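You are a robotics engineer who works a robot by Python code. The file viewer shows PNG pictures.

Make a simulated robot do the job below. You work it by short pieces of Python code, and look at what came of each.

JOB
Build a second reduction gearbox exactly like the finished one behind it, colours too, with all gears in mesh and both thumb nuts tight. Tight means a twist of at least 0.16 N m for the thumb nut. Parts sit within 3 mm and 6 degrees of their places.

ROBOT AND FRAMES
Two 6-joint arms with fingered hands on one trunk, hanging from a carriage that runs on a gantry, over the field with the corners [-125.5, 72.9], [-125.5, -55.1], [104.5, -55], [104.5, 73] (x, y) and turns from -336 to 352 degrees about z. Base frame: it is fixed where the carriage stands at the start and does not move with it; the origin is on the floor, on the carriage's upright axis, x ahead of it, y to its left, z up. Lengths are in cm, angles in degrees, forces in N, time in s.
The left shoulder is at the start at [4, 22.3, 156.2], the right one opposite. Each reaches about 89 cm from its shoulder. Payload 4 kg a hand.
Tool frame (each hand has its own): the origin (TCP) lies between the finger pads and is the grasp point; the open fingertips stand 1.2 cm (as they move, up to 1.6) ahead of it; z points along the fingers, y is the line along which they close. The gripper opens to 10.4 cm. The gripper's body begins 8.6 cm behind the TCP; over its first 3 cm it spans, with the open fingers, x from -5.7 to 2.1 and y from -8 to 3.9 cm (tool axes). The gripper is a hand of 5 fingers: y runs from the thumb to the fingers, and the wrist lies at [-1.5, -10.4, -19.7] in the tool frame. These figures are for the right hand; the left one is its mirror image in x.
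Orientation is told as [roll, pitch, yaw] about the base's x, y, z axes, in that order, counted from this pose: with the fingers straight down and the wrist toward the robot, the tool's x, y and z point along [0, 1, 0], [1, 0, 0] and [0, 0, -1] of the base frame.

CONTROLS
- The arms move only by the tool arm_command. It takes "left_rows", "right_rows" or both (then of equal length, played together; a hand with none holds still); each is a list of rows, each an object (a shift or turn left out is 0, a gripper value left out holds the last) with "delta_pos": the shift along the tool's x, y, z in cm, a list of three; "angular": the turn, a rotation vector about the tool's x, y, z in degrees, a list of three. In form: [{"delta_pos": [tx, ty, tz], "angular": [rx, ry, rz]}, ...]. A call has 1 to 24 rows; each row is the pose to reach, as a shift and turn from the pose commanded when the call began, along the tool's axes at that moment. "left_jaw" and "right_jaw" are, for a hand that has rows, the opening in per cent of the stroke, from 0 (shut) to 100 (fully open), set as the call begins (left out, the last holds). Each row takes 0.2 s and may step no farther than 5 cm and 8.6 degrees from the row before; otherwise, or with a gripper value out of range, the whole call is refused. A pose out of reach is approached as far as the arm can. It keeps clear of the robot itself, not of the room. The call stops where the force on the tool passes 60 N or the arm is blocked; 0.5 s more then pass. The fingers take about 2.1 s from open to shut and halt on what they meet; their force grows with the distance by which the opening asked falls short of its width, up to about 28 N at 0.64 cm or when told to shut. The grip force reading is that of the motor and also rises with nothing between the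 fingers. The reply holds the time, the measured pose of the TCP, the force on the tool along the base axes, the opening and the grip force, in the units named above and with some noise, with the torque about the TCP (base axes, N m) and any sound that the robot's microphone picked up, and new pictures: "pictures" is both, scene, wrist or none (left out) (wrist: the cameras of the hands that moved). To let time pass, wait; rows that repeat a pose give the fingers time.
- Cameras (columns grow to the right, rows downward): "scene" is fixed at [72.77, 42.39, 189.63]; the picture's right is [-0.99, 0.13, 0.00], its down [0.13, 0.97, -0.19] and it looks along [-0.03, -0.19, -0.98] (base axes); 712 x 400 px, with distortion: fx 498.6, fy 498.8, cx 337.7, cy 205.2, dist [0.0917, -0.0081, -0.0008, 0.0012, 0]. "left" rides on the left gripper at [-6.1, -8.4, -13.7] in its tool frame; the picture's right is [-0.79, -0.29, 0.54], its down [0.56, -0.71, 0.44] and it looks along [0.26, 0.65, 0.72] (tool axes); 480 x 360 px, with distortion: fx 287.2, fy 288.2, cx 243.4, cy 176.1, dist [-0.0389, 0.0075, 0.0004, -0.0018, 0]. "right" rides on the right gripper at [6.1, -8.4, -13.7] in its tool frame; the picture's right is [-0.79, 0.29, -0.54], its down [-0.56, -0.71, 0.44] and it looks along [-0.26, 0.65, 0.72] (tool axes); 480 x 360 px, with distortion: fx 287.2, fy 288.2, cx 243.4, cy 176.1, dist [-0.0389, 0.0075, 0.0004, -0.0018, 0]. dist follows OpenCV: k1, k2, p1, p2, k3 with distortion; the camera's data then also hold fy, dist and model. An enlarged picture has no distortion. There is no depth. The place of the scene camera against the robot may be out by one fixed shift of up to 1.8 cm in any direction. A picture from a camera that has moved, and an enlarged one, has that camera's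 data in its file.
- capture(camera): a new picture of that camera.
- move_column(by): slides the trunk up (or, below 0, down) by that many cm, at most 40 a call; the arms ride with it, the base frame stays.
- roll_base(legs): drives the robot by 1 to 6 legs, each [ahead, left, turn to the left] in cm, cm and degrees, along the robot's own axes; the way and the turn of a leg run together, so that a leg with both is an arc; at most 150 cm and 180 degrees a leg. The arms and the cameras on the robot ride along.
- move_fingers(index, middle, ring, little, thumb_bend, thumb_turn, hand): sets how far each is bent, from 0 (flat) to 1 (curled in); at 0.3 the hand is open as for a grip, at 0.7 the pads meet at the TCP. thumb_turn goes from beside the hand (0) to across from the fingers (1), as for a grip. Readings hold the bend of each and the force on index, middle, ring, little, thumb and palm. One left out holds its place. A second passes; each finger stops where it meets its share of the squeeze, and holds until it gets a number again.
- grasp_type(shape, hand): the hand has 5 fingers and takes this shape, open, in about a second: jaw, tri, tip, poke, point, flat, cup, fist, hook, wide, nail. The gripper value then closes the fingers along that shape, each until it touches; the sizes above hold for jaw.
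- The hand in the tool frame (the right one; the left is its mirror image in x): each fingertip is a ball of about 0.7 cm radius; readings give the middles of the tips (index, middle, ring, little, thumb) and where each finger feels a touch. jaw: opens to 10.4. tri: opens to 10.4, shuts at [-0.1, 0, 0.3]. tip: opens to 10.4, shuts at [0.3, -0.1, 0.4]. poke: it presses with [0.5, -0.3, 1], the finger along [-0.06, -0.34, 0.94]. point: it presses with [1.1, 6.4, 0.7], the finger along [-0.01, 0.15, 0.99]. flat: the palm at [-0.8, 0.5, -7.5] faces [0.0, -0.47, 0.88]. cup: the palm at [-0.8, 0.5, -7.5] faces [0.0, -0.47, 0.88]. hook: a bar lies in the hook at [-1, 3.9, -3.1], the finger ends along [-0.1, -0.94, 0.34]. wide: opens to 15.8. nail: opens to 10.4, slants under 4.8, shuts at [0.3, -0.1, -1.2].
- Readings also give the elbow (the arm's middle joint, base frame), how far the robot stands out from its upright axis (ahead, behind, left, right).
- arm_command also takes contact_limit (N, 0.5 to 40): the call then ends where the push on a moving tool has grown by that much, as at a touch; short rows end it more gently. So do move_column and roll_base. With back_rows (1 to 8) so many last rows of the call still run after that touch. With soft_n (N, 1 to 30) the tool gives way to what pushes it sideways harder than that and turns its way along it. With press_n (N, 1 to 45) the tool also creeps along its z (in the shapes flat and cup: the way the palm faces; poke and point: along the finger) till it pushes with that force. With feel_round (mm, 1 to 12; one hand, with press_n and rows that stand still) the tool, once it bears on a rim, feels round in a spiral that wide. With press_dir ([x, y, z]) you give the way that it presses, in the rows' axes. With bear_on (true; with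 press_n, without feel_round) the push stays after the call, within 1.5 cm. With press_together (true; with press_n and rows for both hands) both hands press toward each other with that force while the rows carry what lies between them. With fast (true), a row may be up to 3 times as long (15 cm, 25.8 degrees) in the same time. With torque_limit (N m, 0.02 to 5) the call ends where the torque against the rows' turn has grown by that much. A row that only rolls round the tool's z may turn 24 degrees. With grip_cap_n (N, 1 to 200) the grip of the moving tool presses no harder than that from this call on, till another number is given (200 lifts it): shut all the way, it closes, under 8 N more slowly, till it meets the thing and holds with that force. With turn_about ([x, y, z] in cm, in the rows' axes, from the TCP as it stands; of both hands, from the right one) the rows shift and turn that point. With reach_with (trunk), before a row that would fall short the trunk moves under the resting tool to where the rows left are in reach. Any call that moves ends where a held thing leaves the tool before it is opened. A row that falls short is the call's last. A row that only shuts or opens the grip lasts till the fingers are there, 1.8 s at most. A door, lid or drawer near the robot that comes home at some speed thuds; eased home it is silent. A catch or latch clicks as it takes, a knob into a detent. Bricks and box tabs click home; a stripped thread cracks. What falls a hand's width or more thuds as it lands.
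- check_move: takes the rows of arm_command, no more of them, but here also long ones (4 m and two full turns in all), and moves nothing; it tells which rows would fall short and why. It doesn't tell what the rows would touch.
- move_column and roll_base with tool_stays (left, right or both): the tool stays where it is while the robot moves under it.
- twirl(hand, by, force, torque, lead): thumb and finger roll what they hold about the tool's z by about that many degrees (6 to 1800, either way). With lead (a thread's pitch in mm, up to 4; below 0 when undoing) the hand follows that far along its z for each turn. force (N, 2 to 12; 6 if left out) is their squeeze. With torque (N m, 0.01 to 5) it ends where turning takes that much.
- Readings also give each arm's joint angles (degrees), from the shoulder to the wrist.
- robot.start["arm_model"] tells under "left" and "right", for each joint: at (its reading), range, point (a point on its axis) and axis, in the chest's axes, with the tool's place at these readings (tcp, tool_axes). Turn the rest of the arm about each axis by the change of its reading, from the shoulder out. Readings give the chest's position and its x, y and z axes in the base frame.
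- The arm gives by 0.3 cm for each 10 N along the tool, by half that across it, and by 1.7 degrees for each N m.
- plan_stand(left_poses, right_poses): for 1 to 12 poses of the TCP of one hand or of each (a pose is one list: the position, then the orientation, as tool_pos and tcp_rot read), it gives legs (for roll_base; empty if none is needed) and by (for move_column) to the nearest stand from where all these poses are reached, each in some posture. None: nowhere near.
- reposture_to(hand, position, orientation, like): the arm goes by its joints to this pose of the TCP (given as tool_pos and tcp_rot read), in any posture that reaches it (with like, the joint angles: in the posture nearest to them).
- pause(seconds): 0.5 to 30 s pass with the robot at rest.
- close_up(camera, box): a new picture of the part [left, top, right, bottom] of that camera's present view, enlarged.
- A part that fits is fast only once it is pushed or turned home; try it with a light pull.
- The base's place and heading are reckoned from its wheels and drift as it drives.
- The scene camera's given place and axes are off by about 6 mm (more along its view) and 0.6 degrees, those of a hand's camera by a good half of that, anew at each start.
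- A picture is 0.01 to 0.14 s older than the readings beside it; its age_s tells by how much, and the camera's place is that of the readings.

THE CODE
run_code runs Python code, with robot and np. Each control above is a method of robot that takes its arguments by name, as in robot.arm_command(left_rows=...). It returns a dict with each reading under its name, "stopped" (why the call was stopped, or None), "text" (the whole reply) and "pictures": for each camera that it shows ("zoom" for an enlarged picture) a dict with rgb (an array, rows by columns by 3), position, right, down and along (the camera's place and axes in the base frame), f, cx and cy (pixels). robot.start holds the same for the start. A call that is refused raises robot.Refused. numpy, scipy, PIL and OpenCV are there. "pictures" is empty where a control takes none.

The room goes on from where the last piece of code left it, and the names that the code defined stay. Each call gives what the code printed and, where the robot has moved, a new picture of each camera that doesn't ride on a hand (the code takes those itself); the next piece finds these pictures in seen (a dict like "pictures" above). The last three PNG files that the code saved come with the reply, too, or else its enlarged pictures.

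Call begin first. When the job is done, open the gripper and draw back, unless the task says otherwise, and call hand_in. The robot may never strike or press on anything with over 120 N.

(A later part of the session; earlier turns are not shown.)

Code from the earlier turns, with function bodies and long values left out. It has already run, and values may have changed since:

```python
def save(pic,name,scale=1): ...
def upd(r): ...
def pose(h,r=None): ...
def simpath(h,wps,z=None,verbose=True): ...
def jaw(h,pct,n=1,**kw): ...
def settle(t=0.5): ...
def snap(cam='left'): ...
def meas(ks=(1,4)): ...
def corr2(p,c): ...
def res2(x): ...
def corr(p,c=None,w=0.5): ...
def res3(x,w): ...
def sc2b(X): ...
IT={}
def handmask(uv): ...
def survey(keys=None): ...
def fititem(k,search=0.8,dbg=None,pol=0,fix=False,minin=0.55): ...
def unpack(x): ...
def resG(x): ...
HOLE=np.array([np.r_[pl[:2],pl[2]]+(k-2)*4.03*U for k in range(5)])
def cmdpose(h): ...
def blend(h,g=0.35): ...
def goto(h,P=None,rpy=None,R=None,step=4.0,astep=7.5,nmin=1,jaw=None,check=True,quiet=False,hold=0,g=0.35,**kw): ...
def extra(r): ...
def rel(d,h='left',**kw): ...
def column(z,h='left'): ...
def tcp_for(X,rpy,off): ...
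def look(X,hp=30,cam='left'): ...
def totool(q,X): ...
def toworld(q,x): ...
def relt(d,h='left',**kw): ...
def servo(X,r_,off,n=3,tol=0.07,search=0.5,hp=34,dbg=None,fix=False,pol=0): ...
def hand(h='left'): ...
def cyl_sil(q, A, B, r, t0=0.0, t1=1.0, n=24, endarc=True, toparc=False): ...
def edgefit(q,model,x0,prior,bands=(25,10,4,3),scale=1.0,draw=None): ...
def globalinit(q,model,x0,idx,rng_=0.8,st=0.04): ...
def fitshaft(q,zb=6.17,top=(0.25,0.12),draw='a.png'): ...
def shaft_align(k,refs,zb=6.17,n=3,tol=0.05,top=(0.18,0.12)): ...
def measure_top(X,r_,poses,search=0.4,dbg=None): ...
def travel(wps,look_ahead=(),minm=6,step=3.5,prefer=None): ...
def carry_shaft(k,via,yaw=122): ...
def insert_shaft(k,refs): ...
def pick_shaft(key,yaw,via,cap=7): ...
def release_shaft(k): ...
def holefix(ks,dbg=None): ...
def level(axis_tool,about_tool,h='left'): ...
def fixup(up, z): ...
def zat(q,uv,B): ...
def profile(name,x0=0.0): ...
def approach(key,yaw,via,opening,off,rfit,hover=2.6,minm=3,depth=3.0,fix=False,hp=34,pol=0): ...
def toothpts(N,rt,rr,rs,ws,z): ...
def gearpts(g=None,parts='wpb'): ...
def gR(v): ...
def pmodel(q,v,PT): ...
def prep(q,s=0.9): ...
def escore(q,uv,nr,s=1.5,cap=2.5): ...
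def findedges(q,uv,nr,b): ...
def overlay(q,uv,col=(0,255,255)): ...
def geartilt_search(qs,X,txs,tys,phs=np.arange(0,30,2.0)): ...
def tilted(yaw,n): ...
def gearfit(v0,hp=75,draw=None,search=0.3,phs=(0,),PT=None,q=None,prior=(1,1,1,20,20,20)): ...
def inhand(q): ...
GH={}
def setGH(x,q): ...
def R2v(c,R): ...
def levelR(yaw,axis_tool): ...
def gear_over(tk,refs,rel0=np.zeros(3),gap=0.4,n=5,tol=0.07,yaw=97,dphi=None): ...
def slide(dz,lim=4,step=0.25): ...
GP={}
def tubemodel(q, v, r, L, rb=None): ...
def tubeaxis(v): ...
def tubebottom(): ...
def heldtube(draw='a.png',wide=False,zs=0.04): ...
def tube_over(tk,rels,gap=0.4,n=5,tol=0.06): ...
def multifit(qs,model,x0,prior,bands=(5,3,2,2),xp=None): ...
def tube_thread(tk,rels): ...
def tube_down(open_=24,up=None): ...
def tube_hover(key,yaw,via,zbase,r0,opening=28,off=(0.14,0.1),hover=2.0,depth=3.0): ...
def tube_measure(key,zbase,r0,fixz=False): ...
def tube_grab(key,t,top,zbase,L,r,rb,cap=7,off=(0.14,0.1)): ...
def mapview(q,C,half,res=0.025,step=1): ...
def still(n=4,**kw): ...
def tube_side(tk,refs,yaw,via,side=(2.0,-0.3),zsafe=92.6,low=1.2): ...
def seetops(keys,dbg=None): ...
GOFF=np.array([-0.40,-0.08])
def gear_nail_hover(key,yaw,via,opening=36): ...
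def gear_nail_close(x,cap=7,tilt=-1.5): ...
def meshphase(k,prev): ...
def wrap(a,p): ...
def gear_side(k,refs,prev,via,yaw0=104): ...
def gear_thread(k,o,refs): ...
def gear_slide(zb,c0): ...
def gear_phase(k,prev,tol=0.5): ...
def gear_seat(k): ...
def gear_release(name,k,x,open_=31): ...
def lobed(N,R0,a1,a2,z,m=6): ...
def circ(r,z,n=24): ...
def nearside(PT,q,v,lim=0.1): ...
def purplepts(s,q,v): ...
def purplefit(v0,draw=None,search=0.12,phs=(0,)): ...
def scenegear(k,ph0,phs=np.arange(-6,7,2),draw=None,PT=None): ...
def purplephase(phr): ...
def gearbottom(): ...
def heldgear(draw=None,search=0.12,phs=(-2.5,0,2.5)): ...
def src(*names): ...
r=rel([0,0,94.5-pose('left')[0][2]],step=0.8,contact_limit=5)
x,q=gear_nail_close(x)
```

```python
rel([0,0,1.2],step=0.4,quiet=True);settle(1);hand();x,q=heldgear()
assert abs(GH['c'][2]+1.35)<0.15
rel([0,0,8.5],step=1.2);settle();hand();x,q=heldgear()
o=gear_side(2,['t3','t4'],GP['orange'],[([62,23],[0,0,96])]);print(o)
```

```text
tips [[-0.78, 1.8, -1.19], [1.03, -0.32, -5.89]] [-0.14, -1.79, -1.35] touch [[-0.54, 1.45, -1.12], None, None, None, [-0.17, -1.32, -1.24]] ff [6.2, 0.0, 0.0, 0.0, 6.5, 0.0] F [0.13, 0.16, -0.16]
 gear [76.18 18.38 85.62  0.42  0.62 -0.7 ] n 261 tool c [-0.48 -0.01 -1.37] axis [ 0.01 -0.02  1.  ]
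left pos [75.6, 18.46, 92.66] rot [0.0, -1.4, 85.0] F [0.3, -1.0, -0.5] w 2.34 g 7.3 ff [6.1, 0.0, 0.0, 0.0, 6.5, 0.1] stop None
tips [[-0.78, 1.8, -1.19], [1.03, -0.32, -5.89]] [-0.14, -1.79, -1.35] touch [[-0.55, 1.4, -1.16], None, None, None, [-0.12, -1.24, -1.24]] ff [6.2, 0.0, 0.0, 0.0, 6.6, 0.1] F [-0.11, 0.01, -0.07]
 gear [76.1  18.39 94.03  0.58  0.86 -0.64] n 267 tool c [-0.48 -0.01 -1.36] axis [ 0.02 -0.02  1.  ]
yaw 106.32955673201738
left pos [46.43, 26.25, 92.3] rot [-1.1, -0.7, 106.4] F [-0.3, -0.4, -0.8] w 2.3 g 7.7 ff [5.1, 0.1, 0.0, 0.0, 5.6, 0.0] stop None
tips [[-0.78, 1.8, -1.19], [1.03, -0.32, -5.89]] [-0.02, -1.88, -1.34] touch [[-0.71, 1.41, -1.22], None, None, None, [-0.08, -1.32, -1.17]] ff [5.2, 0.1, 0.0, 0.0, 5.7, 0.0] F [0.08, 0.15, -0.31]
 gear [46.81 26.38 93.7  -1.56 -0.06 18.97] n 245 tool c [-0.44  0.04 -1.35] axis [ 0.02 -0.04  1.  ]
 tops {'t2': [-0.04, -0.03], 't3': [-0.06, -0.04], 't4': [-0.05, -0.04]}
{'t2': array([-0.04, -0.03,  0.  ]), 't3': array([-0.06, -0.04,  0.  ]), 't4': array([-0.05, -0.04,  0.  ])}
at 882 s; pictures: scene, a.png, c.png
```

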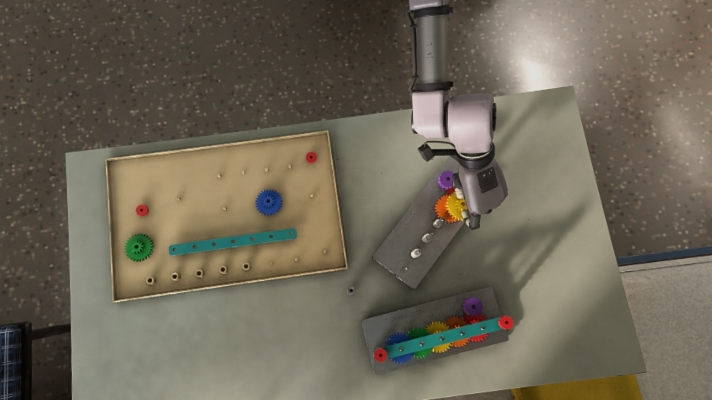

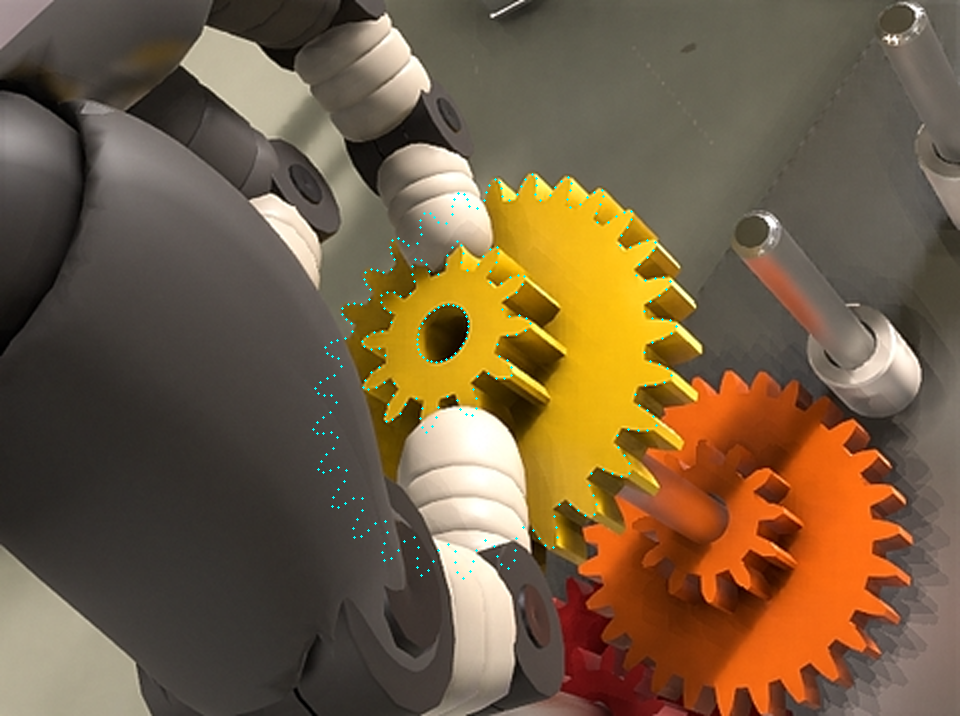

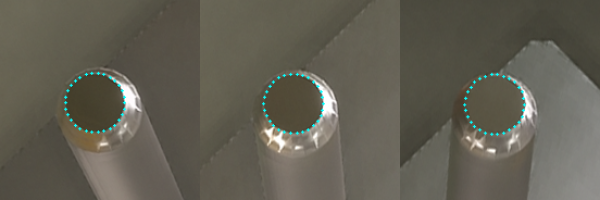

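```python
xo,n,q=gearfit(GP['orange'],hp=70,phs=np.arange(-4,5,2));print(xo,n)
ok=gear_thread(2,o,['t3','t4']);print(ok)
if ok:
    c0=GH['c'].copy();ok=gear_slide(84.03+1.8+1.22,c0);print(ok)
    if ok: gear_phase(2,GP['orange'])
```

```text
gear [47.51 25.53 86.55 -0.03  0.05 54.07] n 298 tool c [-0.73 -1.06  5.8 ] axis [ 0.02 -0.01  1.  ]
[47.51 25.53 86.55 -0.03  0.05 54.07] 298
 gear [46.82 26.38 93.69 -1.51 -0.19 18.96] n 244 tool c [-0.44  0.04 -1.34] axis [ 0.02 -0.04  1.  ]
 tops {'t3': [-0.05, -0.03], 't4': [-0.04, -0.04]}
 err [ 3.56  1.94 -0.96] tilt 1.5
 gear [50.44 28.21 93.18  0.78 -0.51 20.8 ] n 248 tool c [-0.48  0.01 -1.32] axis [ 0.01 -0.03  1.  ]
 tops {'t3': [0.05, 0.0], 't4': [0.06, -0.02]}
 err [ 0.04  0.07 -0.45] tilt 0.9
 gear [50.48 28.24 92.78  0.51 -0.07 20.76] n 243 tool c [-0.48  0.01 -1.32] axis [ 0.01 -0.03  1.  ]
 tops {'t3': [0.09, -0.04], 't4': [0.1, -0.06]}
 err [ 0.05  0.01 -0.04] tilt 0.5
left pos [50.04, 28.32, 90.3] rot [-0.6, -2.0, 106.4] F [0.2, 0.8, -0.5] w 2.25 g 7.3 ff [5.2, 0.0, 0.1, 0.0, 5.1, 0.1] stop None
tips [[-0.78, 1.8, -1.19], [1.03, -0.32, -5.89]] [-0.01, -1.78, -1.42] touch [[-0.58, 1.26, -1.13], None, None, None, [-0.12, -1.31, -1.31]] ff [5.2, 0.0, 0.0, 0.0, 5.1, 0.0] F [-0.19, 0.39, -0.37]
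 gear [50.47 28.38 91.69  0.49  0.23 19.38] n 245 tool c [-0.45 -0.04 -1.35] axis [ 0.01 -0.02  1.  ]
depth [ 0.04  0.09 -0.65]
True
 gear [50.46 28.39 91.68  0.58  0.4  19.37] n 249 tool c [-0.44 -0.02 -1.33] axis [ 0.01 -0.02  1.  ]
 gear [50.41 28.22 90.13  0.67  0.39 19.35] n 234 tool c [-0.43 -0.01 -1.3 ] axis [ 0.01 -0.02  1.  ]
 gear [50.38 28.32 88.74  0.39  0.39 19.52] n 232 tool c [-0.44 -0.02 -1.32] axis [ 0.01 -0.03  1.  ]
True
 gear [50.38 28.32 88.74  0.5   0.47 19.46] n 219 tool c [-0.44 -0.02 -1.32] axis [ 0.02 -0.02  1.  ]
 phase err 1.23 bottom 86.95
 gear [50.37 28.33 88.77  0.91  0.38 21.59] n 228 tool c [-0.47 -0.02 -1.32] axis [ 0.01 -0.02  1.  ]
 phase err -0.91 bottom 86.98
 gear [50.44 28.27 88.77  0.69  0.68 21.26] n 236 tool c [-0.49 -0.03 -1.32] axis [ 0.02 -0.02  1.  ]
 phase err -0.58 bottom 86.98
 gear [50.47 28.24 88.83  0.72  0.56 20.81] n 237 tool c [-0.49 -0.03 -1.33] axis [ 0.02 -0.02  1.  ]
 phase err -0.12 bottom 87.04
at 899 s; pictures: scene, b.png, a.png
```

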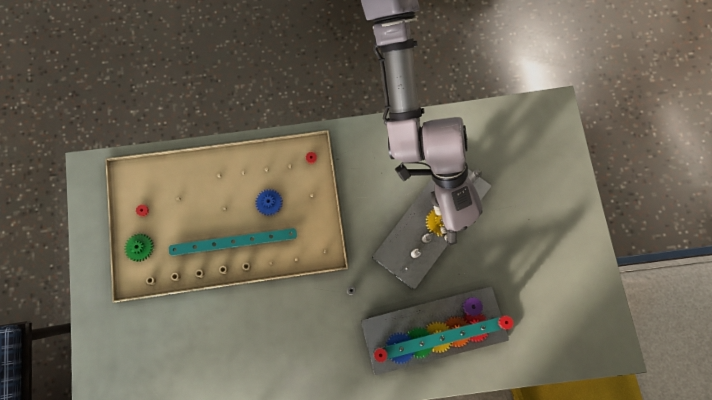

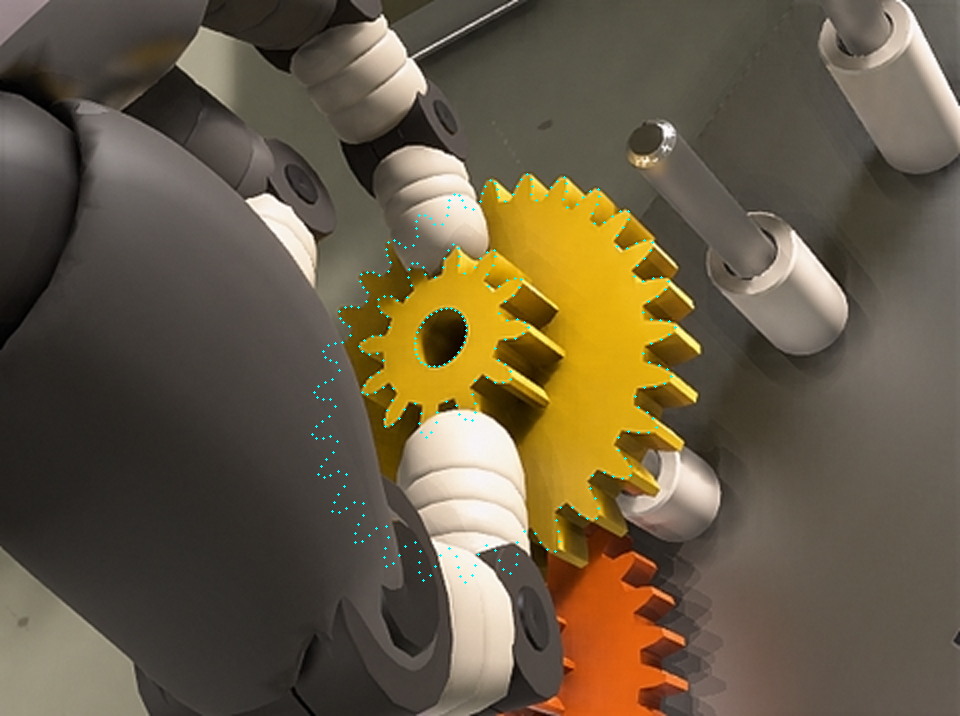

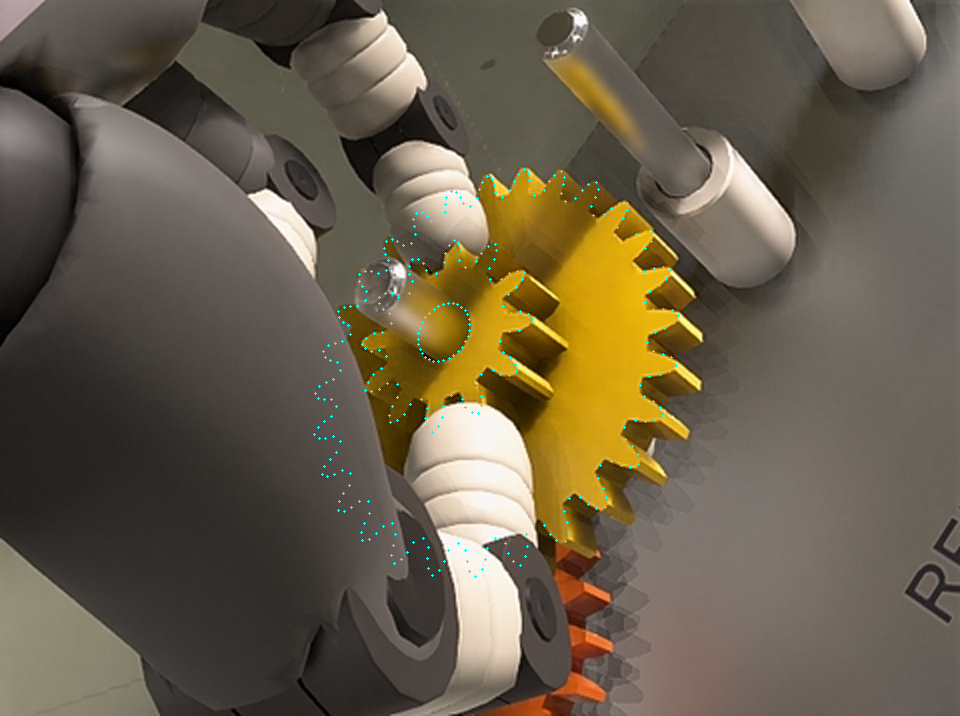

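```python
d,x=gear_seat(2)
if d<0.15: x=gear_release('yellow',2,x);print(x)
```

```text
gear [50.46 28.24 88.83  0.73  0.49 20.84] n 236 tool c [-0.49 -0.04 -1.33] axis [ 0.01 -0.02  1.  ]
left pos [50.01, 28.22, 86.03] rot [-0.6, -1.9, 106.0] F [0.1, 0.5, 0.0] w 2.25 g 7.1 ff [6.1, 0.1, 0.0, 0.0, 6.2, 0.0] stop None
tips [[-0.78, 1.8, -1.19], [1.03, -0.32, -5.89]] [-0.01, -1.7, -1.42] touch [[-0.64, 1.36, -1.12], None, None, None, [-0.12, -1.29, -1.31]] ff [6.1, 0.0, 0.0, 0.0, 6.3, 0.0] F [0.29, -0.07, 0.22]
 gear [50.46 28.29 87.35  0.71  0.86 18.64] n 222 tool c [-0.44  0.   -1.31] axis [ 0.02 -0.02  1.  ]
above seat -0.27
tips [[-0.73, 2.16, -1.22], [1.03, -0.32, -5.89]] [-0.02, -2.29, -1.32] touch [[-0.86, 1.9, -0.53], None, None, None, [-0.33, -1.98, -0.45]] ff [0.6, 0.0, 0.1, 0.0, 0.8, 0.1] F [0.28, -0.21, 1.26]
left pos [49.89, 28.02, 93.59] rot [-0.5, -1.9, 106.1] F [-0.4, -0.2, 0.3] w 3.23 g 0.0 ff [0.0, 0.1, 0.1, 0.0, 0.0, 0.0] stop None
 gear [50.41 28.3  87.49 -0.01  0.19 19.03] n 320 tool c [-2.76  3.92  7.  ] axis [ 0. -0.  1.]
[50.41 28.3  87.49 -0.01  0.19 19.03]
at 910 s; pictures: scene, a.png, b.png
```

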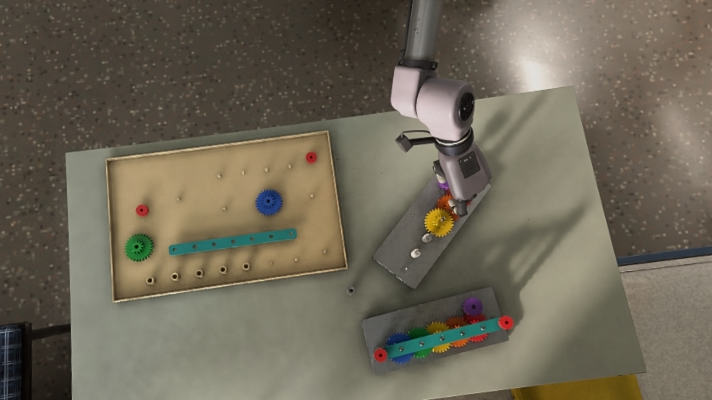

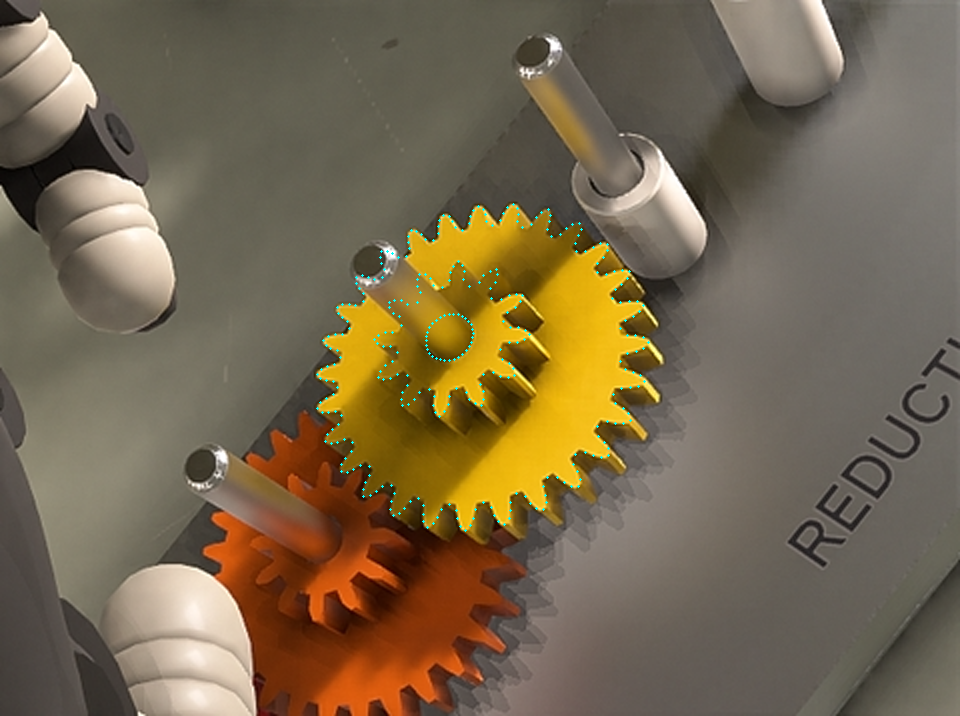

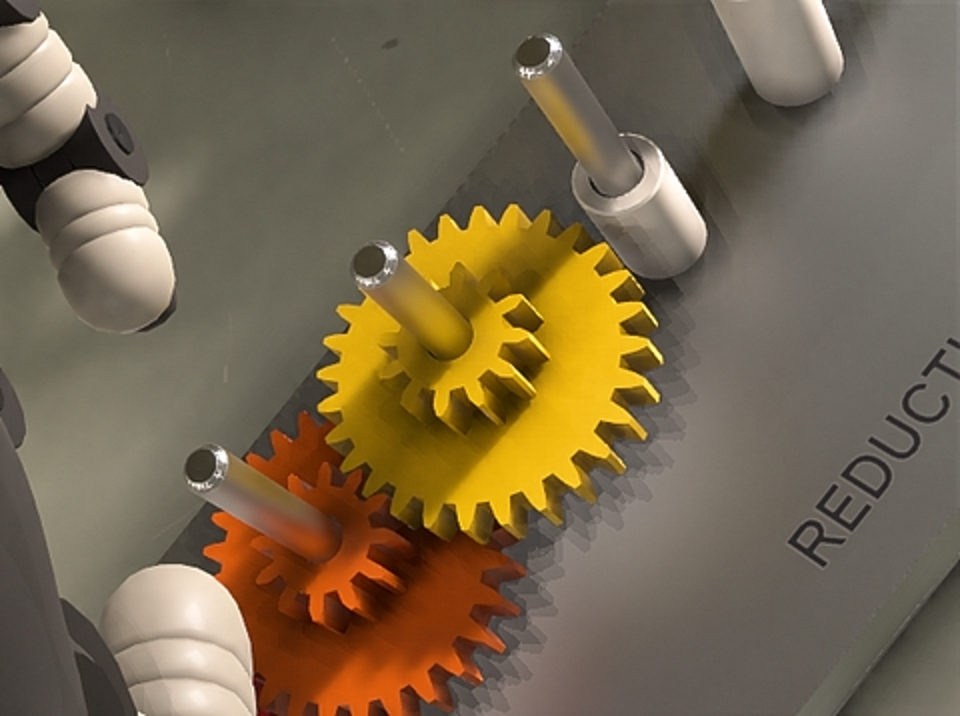

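```python
rp=[0,0,25];P=tcp_for(IT['green'],rp,[GOFF[0],GOFF[1],1.2])
via=[([70,18,95],[0,0,90]),([90,18,95],[0,0,60]),([105,22,93],[0,0,35])]
for z in range(134,152,2):
    print(z,round(simpath('left',via+[(P+[0,0,4],rp),(P,rp),(P-[0,0,2.8],rp),(P+[0,0,8],rp)],z,False),1))
print(simpath('left',via+[(P+[0,0,4],rp),(P,rp),(P-[0,0,2.8],rp),(P+[0,0,8],rp)],140,True))
print([ (j['range']) for j in robot.start['arm_model']['left']['joints']] if 'joints' in robot.start['arm_model']['left'] else robot.start['arm_model']['left'].keys())
```

```text
134 -100
136 -100
138 -100
140 -100
142 10.6
144 11.0
146 -100
148 -100
150 -100
[70. 18. 95.] [0, 0, 90] [-30.  49. 118.  11. -57.  57.] 1.99
[90. 18. 95.] [0, 0, 60] [ -4.   7. 117.   9. -76.  -2.] 0.0
[105.  22.  93.] [0, 0, 35] [ 15.  -8.  93.  11. -76. -30.] 0.0
[113.81  24.76  89.2 ] [0, 0, 25] [ 28. -12.  66.  12. -65. -40.] 0.0
[113.81  24.76  85.2 ] [0, 0, 25] [ 29. -11.  57.  14. -58. -42.] 0.0
[113.81  24.76  82.4 ] [0, 0, 25] [ 31. -10.  49.  16. -52. -45.] 0.0
[113.81  24.76  93.2 ] [0, 0, 25] [ 28. -13.  73.  11. -72. -38.] 0.01
-100
dict_keys(['at', 'range', 'point', 'axis', 'slides', 'tcp', 'tool_axes'])
at 910 s; pictures: none, as the robot has not moved
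```

```python
travel([([70,18,95],[0,0,90]),([90,18,95],[0,0,60])])
x=gear_nail_hover('green',25,[([105,22,93],[0,0,35])]);save(snap(),'b.png',2)
```

```text
left pos [89.97, 17.78, 95.18] rot [0.0, 0.1, 59.8] F [-0.2, -0.3, 0.5] w 3.23 g 0.1 ff [0.1, 0.0, 0.0, 0.0, 0.0, 0.0] stop None
 trunk 144 margin 10.8
left pos [113.91, 24.58, 85.23] rot [0.3, -0.1, 24.8] F [-0.3, 0.3, 0.0] w 3.69 g 0.0 ff [0.0, 0.0, 0.1, 0.1, 0.0, 0.0] stop None
 gear [113.96  24.31  84.03  -0.11   0.14   0.05] n 304 tool c [-0.23 -0.15  1.19] axis [-0.01 -0.01  1.  ]
 gear [113.99  24.32  83.98  -0.03   0.15   0.05] n 261 tool c [-0.38 -0.15 -1.09] axis [-0.01 -0.01  1.  ]
tips [[-0.82, 2.41, -1.2], [1.0, -0.33, -4.6]] [-0.06, -2.73, -1.35] touch [[-1.15, 2.02, -0.5], None, None, None, None] ff [2.7, 0.0, 0.0, 0.0, 0.3, 0.1] F [0.18, -0.29, 1.7]
 gear [113.85  24.42  84.03   0.06   0.14   0.15] n 260 tool c [-0.4  -0.21 -1.32] axis [-0.   -0.01  1.  ]
at 923 s; pictures: scene, a.png, b.png
```

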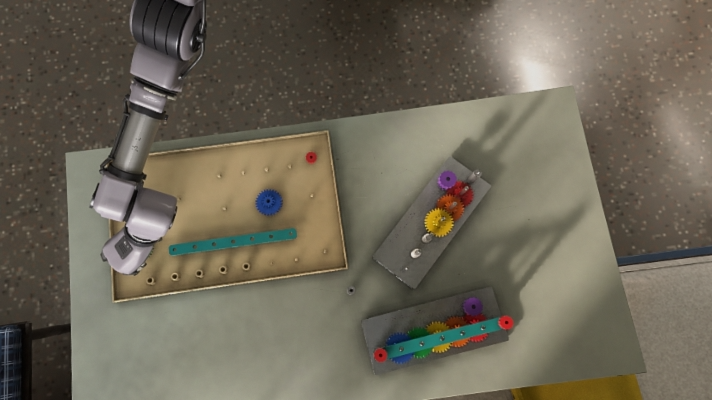

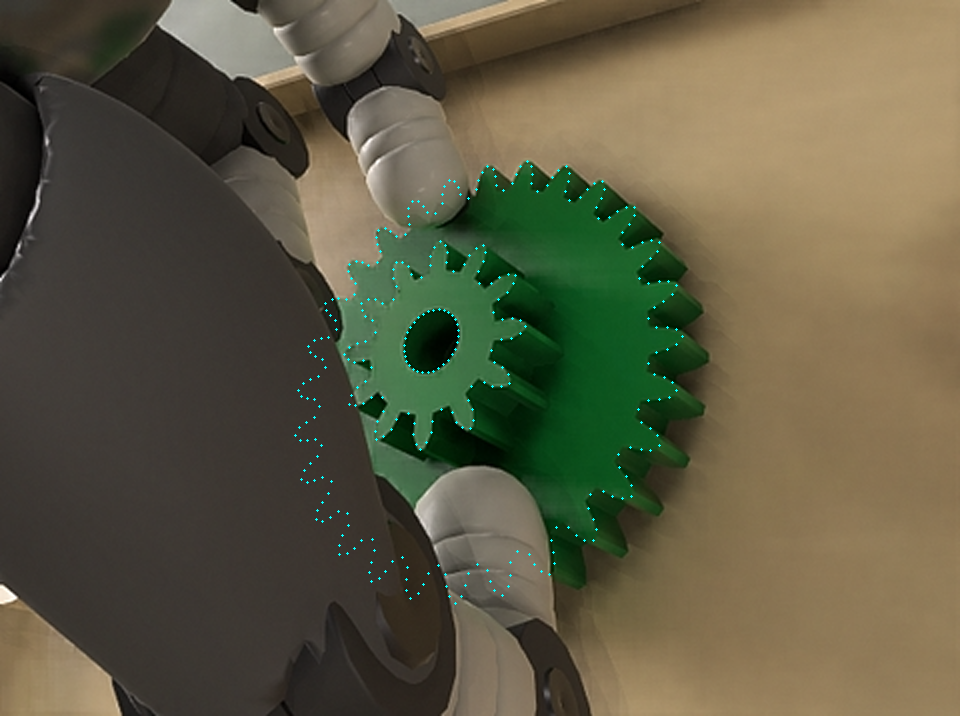

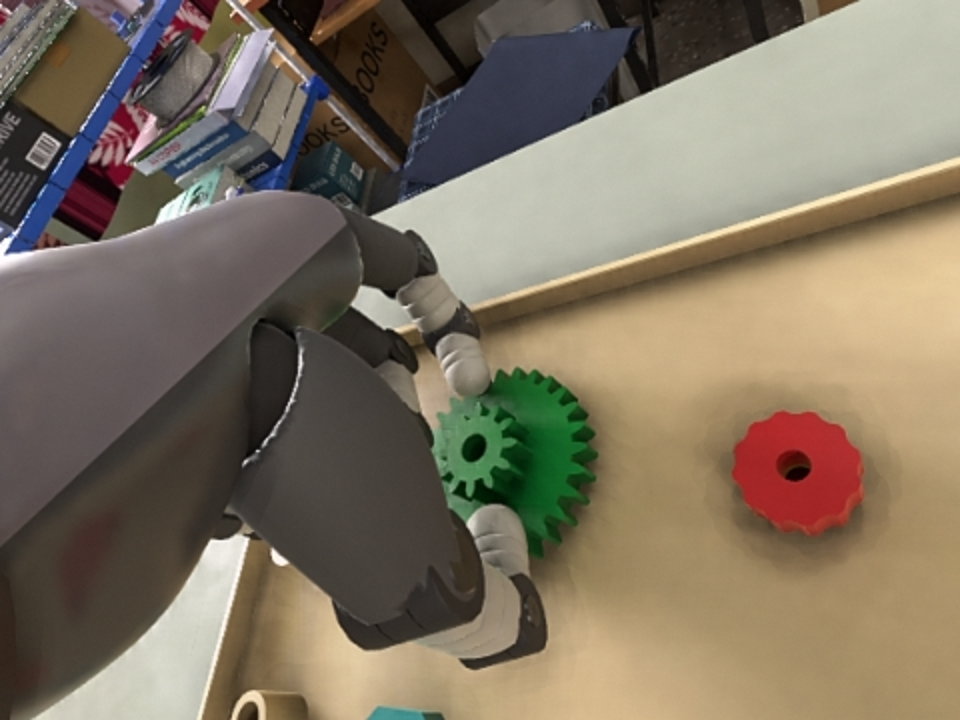

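```python
QN1=look(IT['nut1'],34);save(QN1,'c.png',1 if QN1['rgb'].shape[1]>700 else 2);print(QN1['rgb'].shape)
x,q=gear_nail_close(x)
```

```text
(358, 480, 3)
tips [[-0.83, 2.47, -1.22], [1.0, -0.33, -4.6]] [-0.11, -2.57, -1.19] touch [[-1.24, 2.08, -0.33], None, None, None, [-0.47, -2.3, -0.51]] ff [1.1, 0.1, 0.0, 0.0, 2.0, 0.1] F [-0.1, -0.96, 5.14]
tips [[-0.64, 1.54, -1.17], [1.01, -0.28, -5.82]] [-0.02, -1.98, -1.36] touch [[-0.63, 1.15, -1.07], None, None, None, [-0.15, -1.74, -1.1]] ff [7.6, 0.1, 0.0, 0.0, 10.7, 0.0] F [-0.29, -0.48, 5.15]
left pos [113.63, 24.86, 82.74] rot [-0.1, -1.7, 24.8] F [-0.29, -0.48, 5.15] w 2.27 g 6.8 ff [7.6, 0.1, 0.0, 0.0, 10.7, 0.0] stop None
 gear [113.78  24.38  84.02   0.09   0.1   -0.9 ] n 254 tool c [-0.45 -0.15 -1.37] axis [ 0.   -0.03  1.  ]
left pos [113.65, 24.82, 83.04] rot [-0.1, -1.7, 24.8] F [0.9, 1.3, -0.9] w 2.21 g 7.0 ff [6.8, 0.0, 0.0, 0.1, 5.0, 0.1] stop None
tips [[-0.64, 1.54, -1.17], [1.01, -0.28, -5.82]] [-0.02, -1.98, -1.36] touch [[-0.61, 1.23, -1.02], None, None, None, [-0.06, -1.47, -1.33]] ff [6.4, 0.0, 0.1, 0.0, 5.5, 0.0] F [0.42, 0.45, -0.36]
 gear [113.79  24.3   84.35   4.44   0.29  -1.21] n 255 tool c [-0.47 -0.2  -1.36] axis [ 0.07 -0.    1.  ]
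at 930 s; pictures: scene, c.png, b.png, a.png
```

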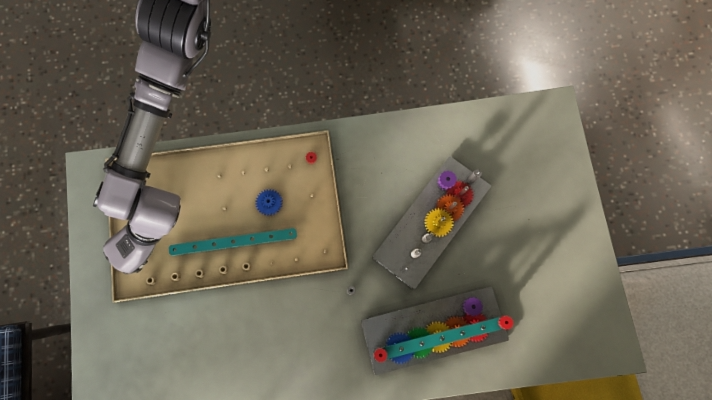

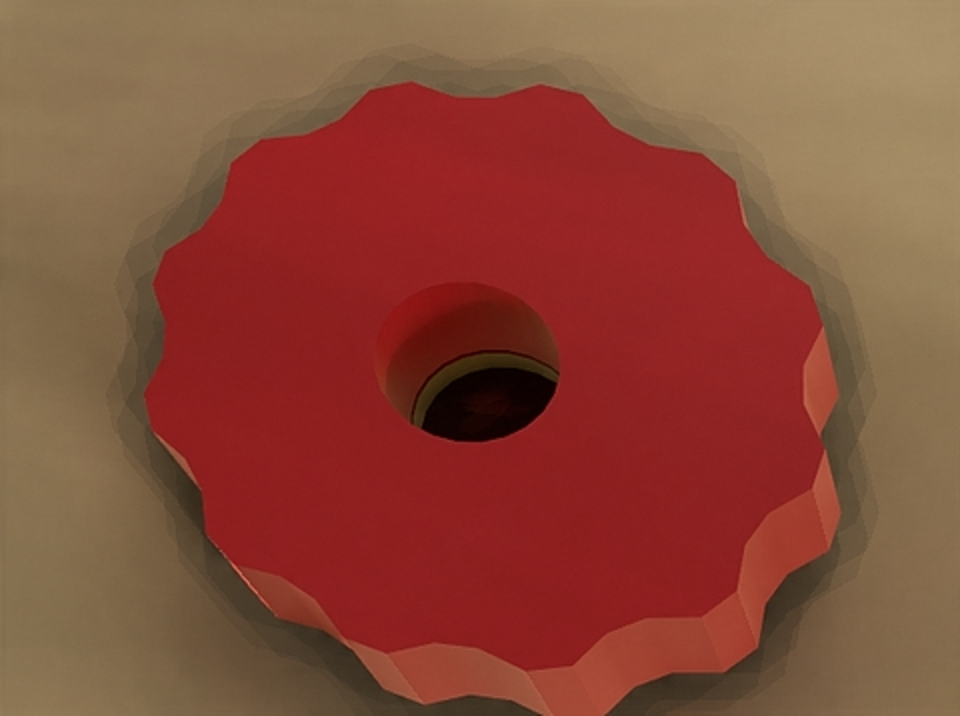

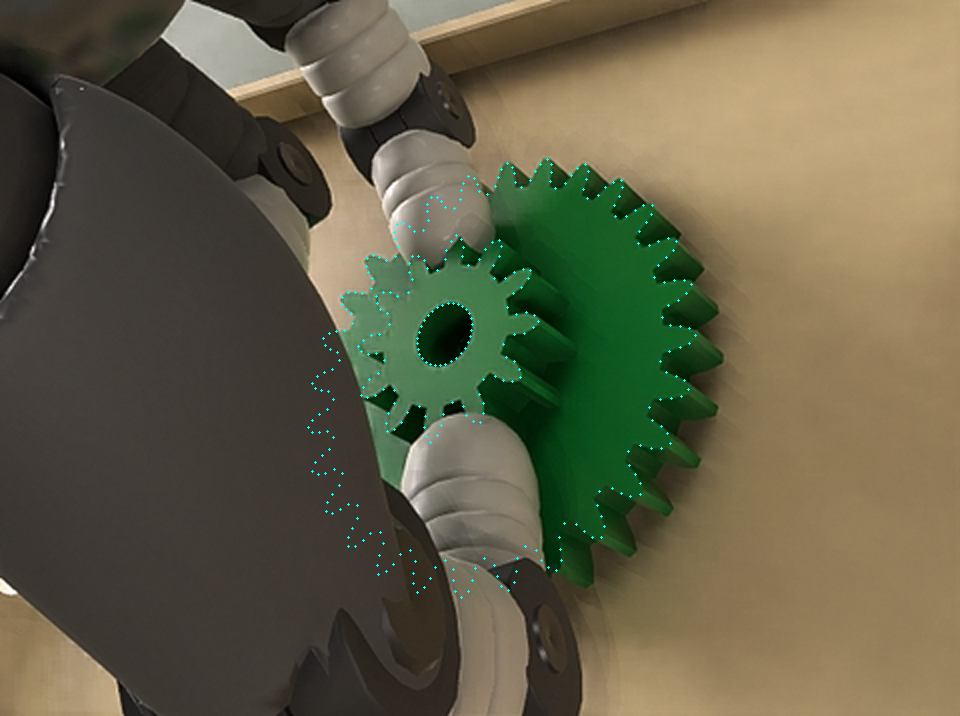

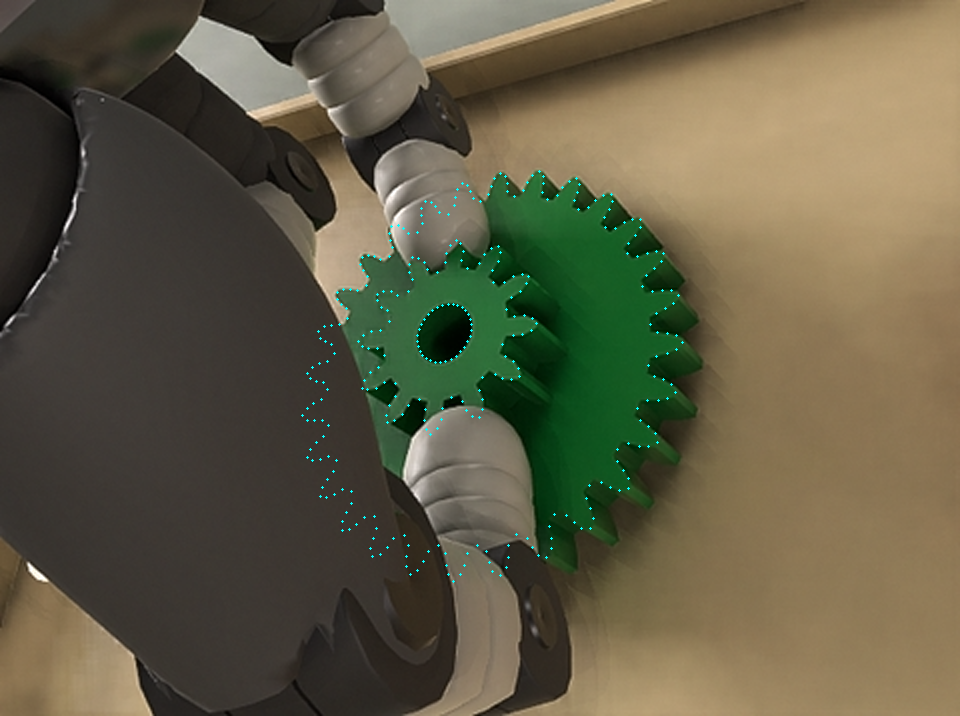

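```python
rel([0.04,0.12,0.0],quiet=True);settle();hand();x,q=heldgear()
rel([0,0,1.2],step=0.3,quiet=True);settle(1);hand();x,q=heldgear('a.png')
```

```text
tips [[-0.64, 1.54, -1.17], [1.01, -0.28, -5.82]] [-0.06, -2.0, -1.38] touch [[-0.64, 1.21, -1.02], None, None, None, [-0.16, -1.48, -1.27]] ff [6.4, 0.0, 0.0, 0.0, 6.0, 0.1] F [-0.06, -0.38, -0.27]
 gear [113.8   24.32  84.37   2.8   -0.11  -0.85] n 248 tool c [-0.46 -0.2  -1.36] axis [ 0.05 -0.01  1.  ]
tips [[-0.64, 1.54, -1.17], [1.01, -0.28, -5.82]] [-0.06, -2.0, -1.38] touch [[-0.59, 1.17, -1.07], None, None, None, [-0.15, -1.53, -1.3]] ff [6.3, 0.0, 0.0, 0.1, 6.4, 0.0] F [-0.11, -0.21, -0.22]
 gear [113.92  24.41  85.4    1.71  -0.48  -0.83] n 255 tool c [-0.47 -0.19 -1.34] axis [ 0.02 -0.01  1.  ]
at 934 s; pictures: scene, a.png
```

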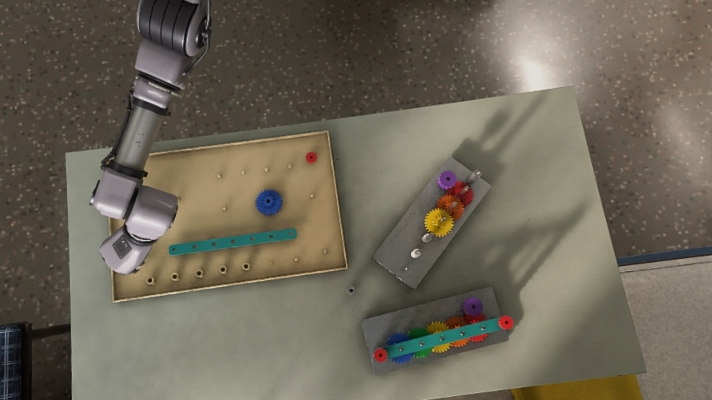

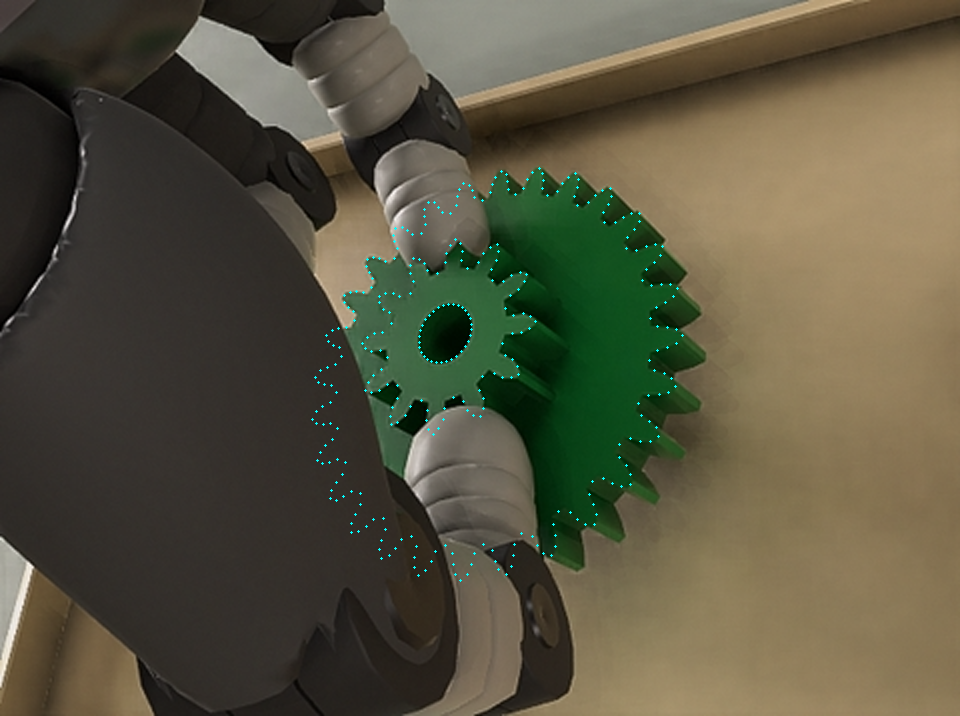

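```python
rel([0,0,5],step=1.0);settle()
travel([([105,22,91],[0,0,35]),([90,18,92],[0,0,60])],step=2);settle();hand();x,q=heldgear()
print(scenegear(2,GP['yellow'][5]))
o=gear_side(3,['t4','stB'],GP['yellow'],[([76,20],[0,0,80]),([62,25],[0,0,96])]);print(o)
```

```text
left pos [113.75, 24.91, 89.31] rot [0.0, -1.7, 24.8] F [-0.1, 0.8, -0.4] w 2.17 g 6.7 ff [6.6, 0.0, 0.1, 0.1, 6.8, 0.1] stop None
left pos [90.19, 17.96, 91.84] rot [0.0, -0.1, 60.0] F [0.5, 0.1, -0.5] w 2.15 g 7.3 ff [6.4, 0.0, 0.0, 0.0, 6.8, 0.0] stop None
tips [[-0.64, 1.54, -1.17], [1.01, -0.28, -5.82]] [-0.06, -2.0, -1.38] touch [[-0.61, 1.23, -1.1], None, None, None, [-0.01, -1.45, -1.23]] ff [6.4, 0.1, 0.0, 0.1, 6.7, 0.0] F [-0.18, 0.18, 0.22]
 gear [90.62 17.63 93.27  0.22  2.48 33.94] n 247 tool c [-0.46 -0.16 -1.36] axis [ 0.04 -0.02  1.  ]
 gear [49.53 28.49 87.48  0.    0.   19.12] n 316 tool c [49.53 28.49 87.48] axis [ 0.  0. -1.]
[49.53 28.49 87.48  0.    0.   18.72]
yaw 100.40114078093664
left pos [49.2, 29.65, 92.41] rot [-2.4, -1.2, 100.3] F [0.7, 0.6, -0.6] w 2.18 g 6.9 ff [6.4, 0.0, 0.0, 0.0, 6.3, 0.0] stop None
tips [[-0.64, 1.54, -1.17], [1.01, -0.28, -5.82]] [-0.06, -1.94, -1.45] touch [[-0.64, 1.23, -1.13], None, None, None, [-0.13, -1.34, -1.28]] ff [6.5, 0.0, 0.0, 0.0, 6.4, 0.0] F [0.44, -0.07, 0.01]
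 gear [49.67 29.59 93.81 -0.18 -0.01 74.23] n 254 tool c [-0.47 -0.16 -1.36] axis [ 0.04 -0.03  1.  ]
 tops {'t3': [0.04, -0.06], 't4': [0.03, -0.08], 'stB': [-0.05, -0.04]}
{'t3': array([ 0.04, -0.06,  0.  ]), 't4': array([ 0.03, -0.08,  0.  ]), 'stB': array([-0.05, -0.04,  0.  ])}
at 947 s; pictures: scene, a.png, c.png
```

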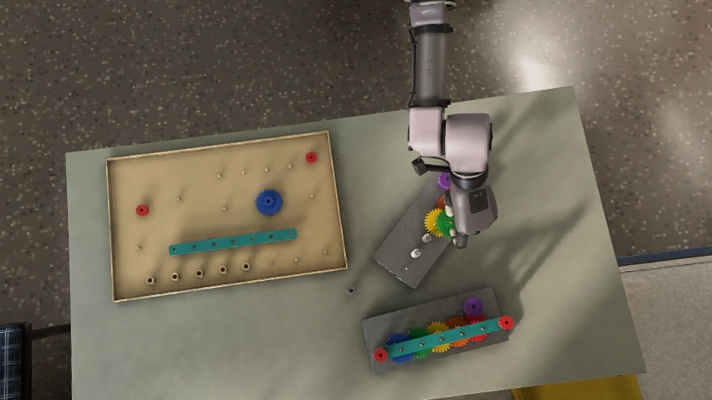

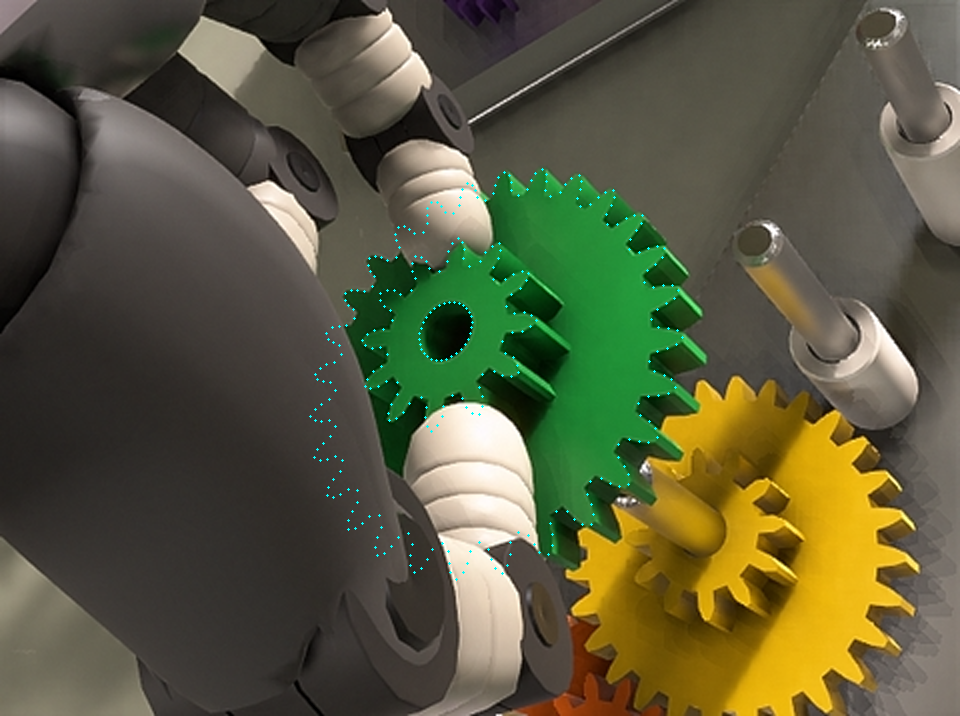

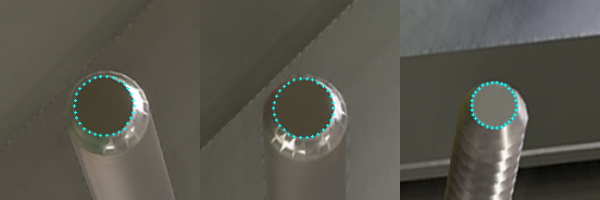

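```python
ok=gear_thread(3,o,['t4']);print(ok)
if ok:
    c0=GH['c'].copy();ok=gear_slide(84.03+2.7+1.22,c0);print(ok)
    if ok: gear_phase(3,GP['yellow'])
```

```text
gear [49.67 29.59 93.79 -0.18  0.   74.23] n 255 tool c [-0.47 -0.15 -1.36] axis [ 0.04 -0.03  1.  ]
 tops {'t4': [0.03, -0.08]}
 err [ 3.67  1.48 -1.05] tilt 0.2
 gear [53.17 31.15 93.28  0.59  0.23 75.89] n 250 tool c [-0.51 -0.16 -1.33] axis [ 0.04 -0.01  1.  ]
 tops {'t4': [0.02, 0.0]}
 err [ 0.18 -0.03 -0.54] tilt 0.6
 gear [53.47 31.18 92.74  0.58  0.22 75.85] n 241 tool c [-0.51 -0.16 -1.33] axis [ 0.04 -0.01  1.  ]
 tops {'t4': [0.08, -0.04]}
 err [-0.06 -0.11 -0.01] tilt 0.6
 gear [53.36 31.08 92.81  0.48  0.23 75.92] n 239 tool c [-0.51 -0.17 -1.35] axis [ 0.04 -0.01  1.  ]
 tops {'t4': [0.07, 0.01]}
 err [ 0.03  0.05 -0.08] tilt 0.5
left pos [52.74, 31.14, 90.18] rot [-2.4, -1.2, 100.3] F [-0.4, 0.5, 0.3] w 2.17 g 7.5 ff [6.5, 0.0, 0.0, 0.0, 6.6, 0.1] stop None
tips [[-0.64, 1.54, -1.17], [1.01, -0.28, -5.82]] [-0.12, -1.86, -1.37] touch [[-0.52, 1.22, -1.07], None, None, None, [-0.2, -1.48, -1.28]] ff [6.5, 0.0, 0.0, 0.0, 6.5, 0.0] F [-0.16, -0.24, -0.27]
 gear [53.25 31.07 91.55  0.    0.21 74.2 ] n 251 tool c [-0.47 -0.16 -1.35] axis [ 0.05 -0.02  1.  ]
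depth [-0.06 -0.04 -0.79]
True
 gear [53.26 31.06 91.57 -0.06  0.24 74.29] n 253 tool c [-0.47 -0.17 -1.37] axis [ 0.05 -0.02  1.  ]
 gear [53.4  31.13 89.97  0.09  0.33 74.29] n 239 tool c [-0.47 -0.16 -1.35] axis [ 0.05 -0.02  1.  ]
 gear [53.4  31.08 89.72  0.06  0.18 74.27] n 248 tool c [-0.46 -0.15 -1.35] axis [ 0.04 -0.02  1.  ]
True
 gear [53.39 31.09 89.72  0.12  0.17 74.23] n 246 tool c [-0.46 -0.15 -1.34] axis [ 0.04 -0.02  1.  ]
 phase err 0.14 bottom 87.93
at 960 s; pictures: scene, b.png, a.png
```

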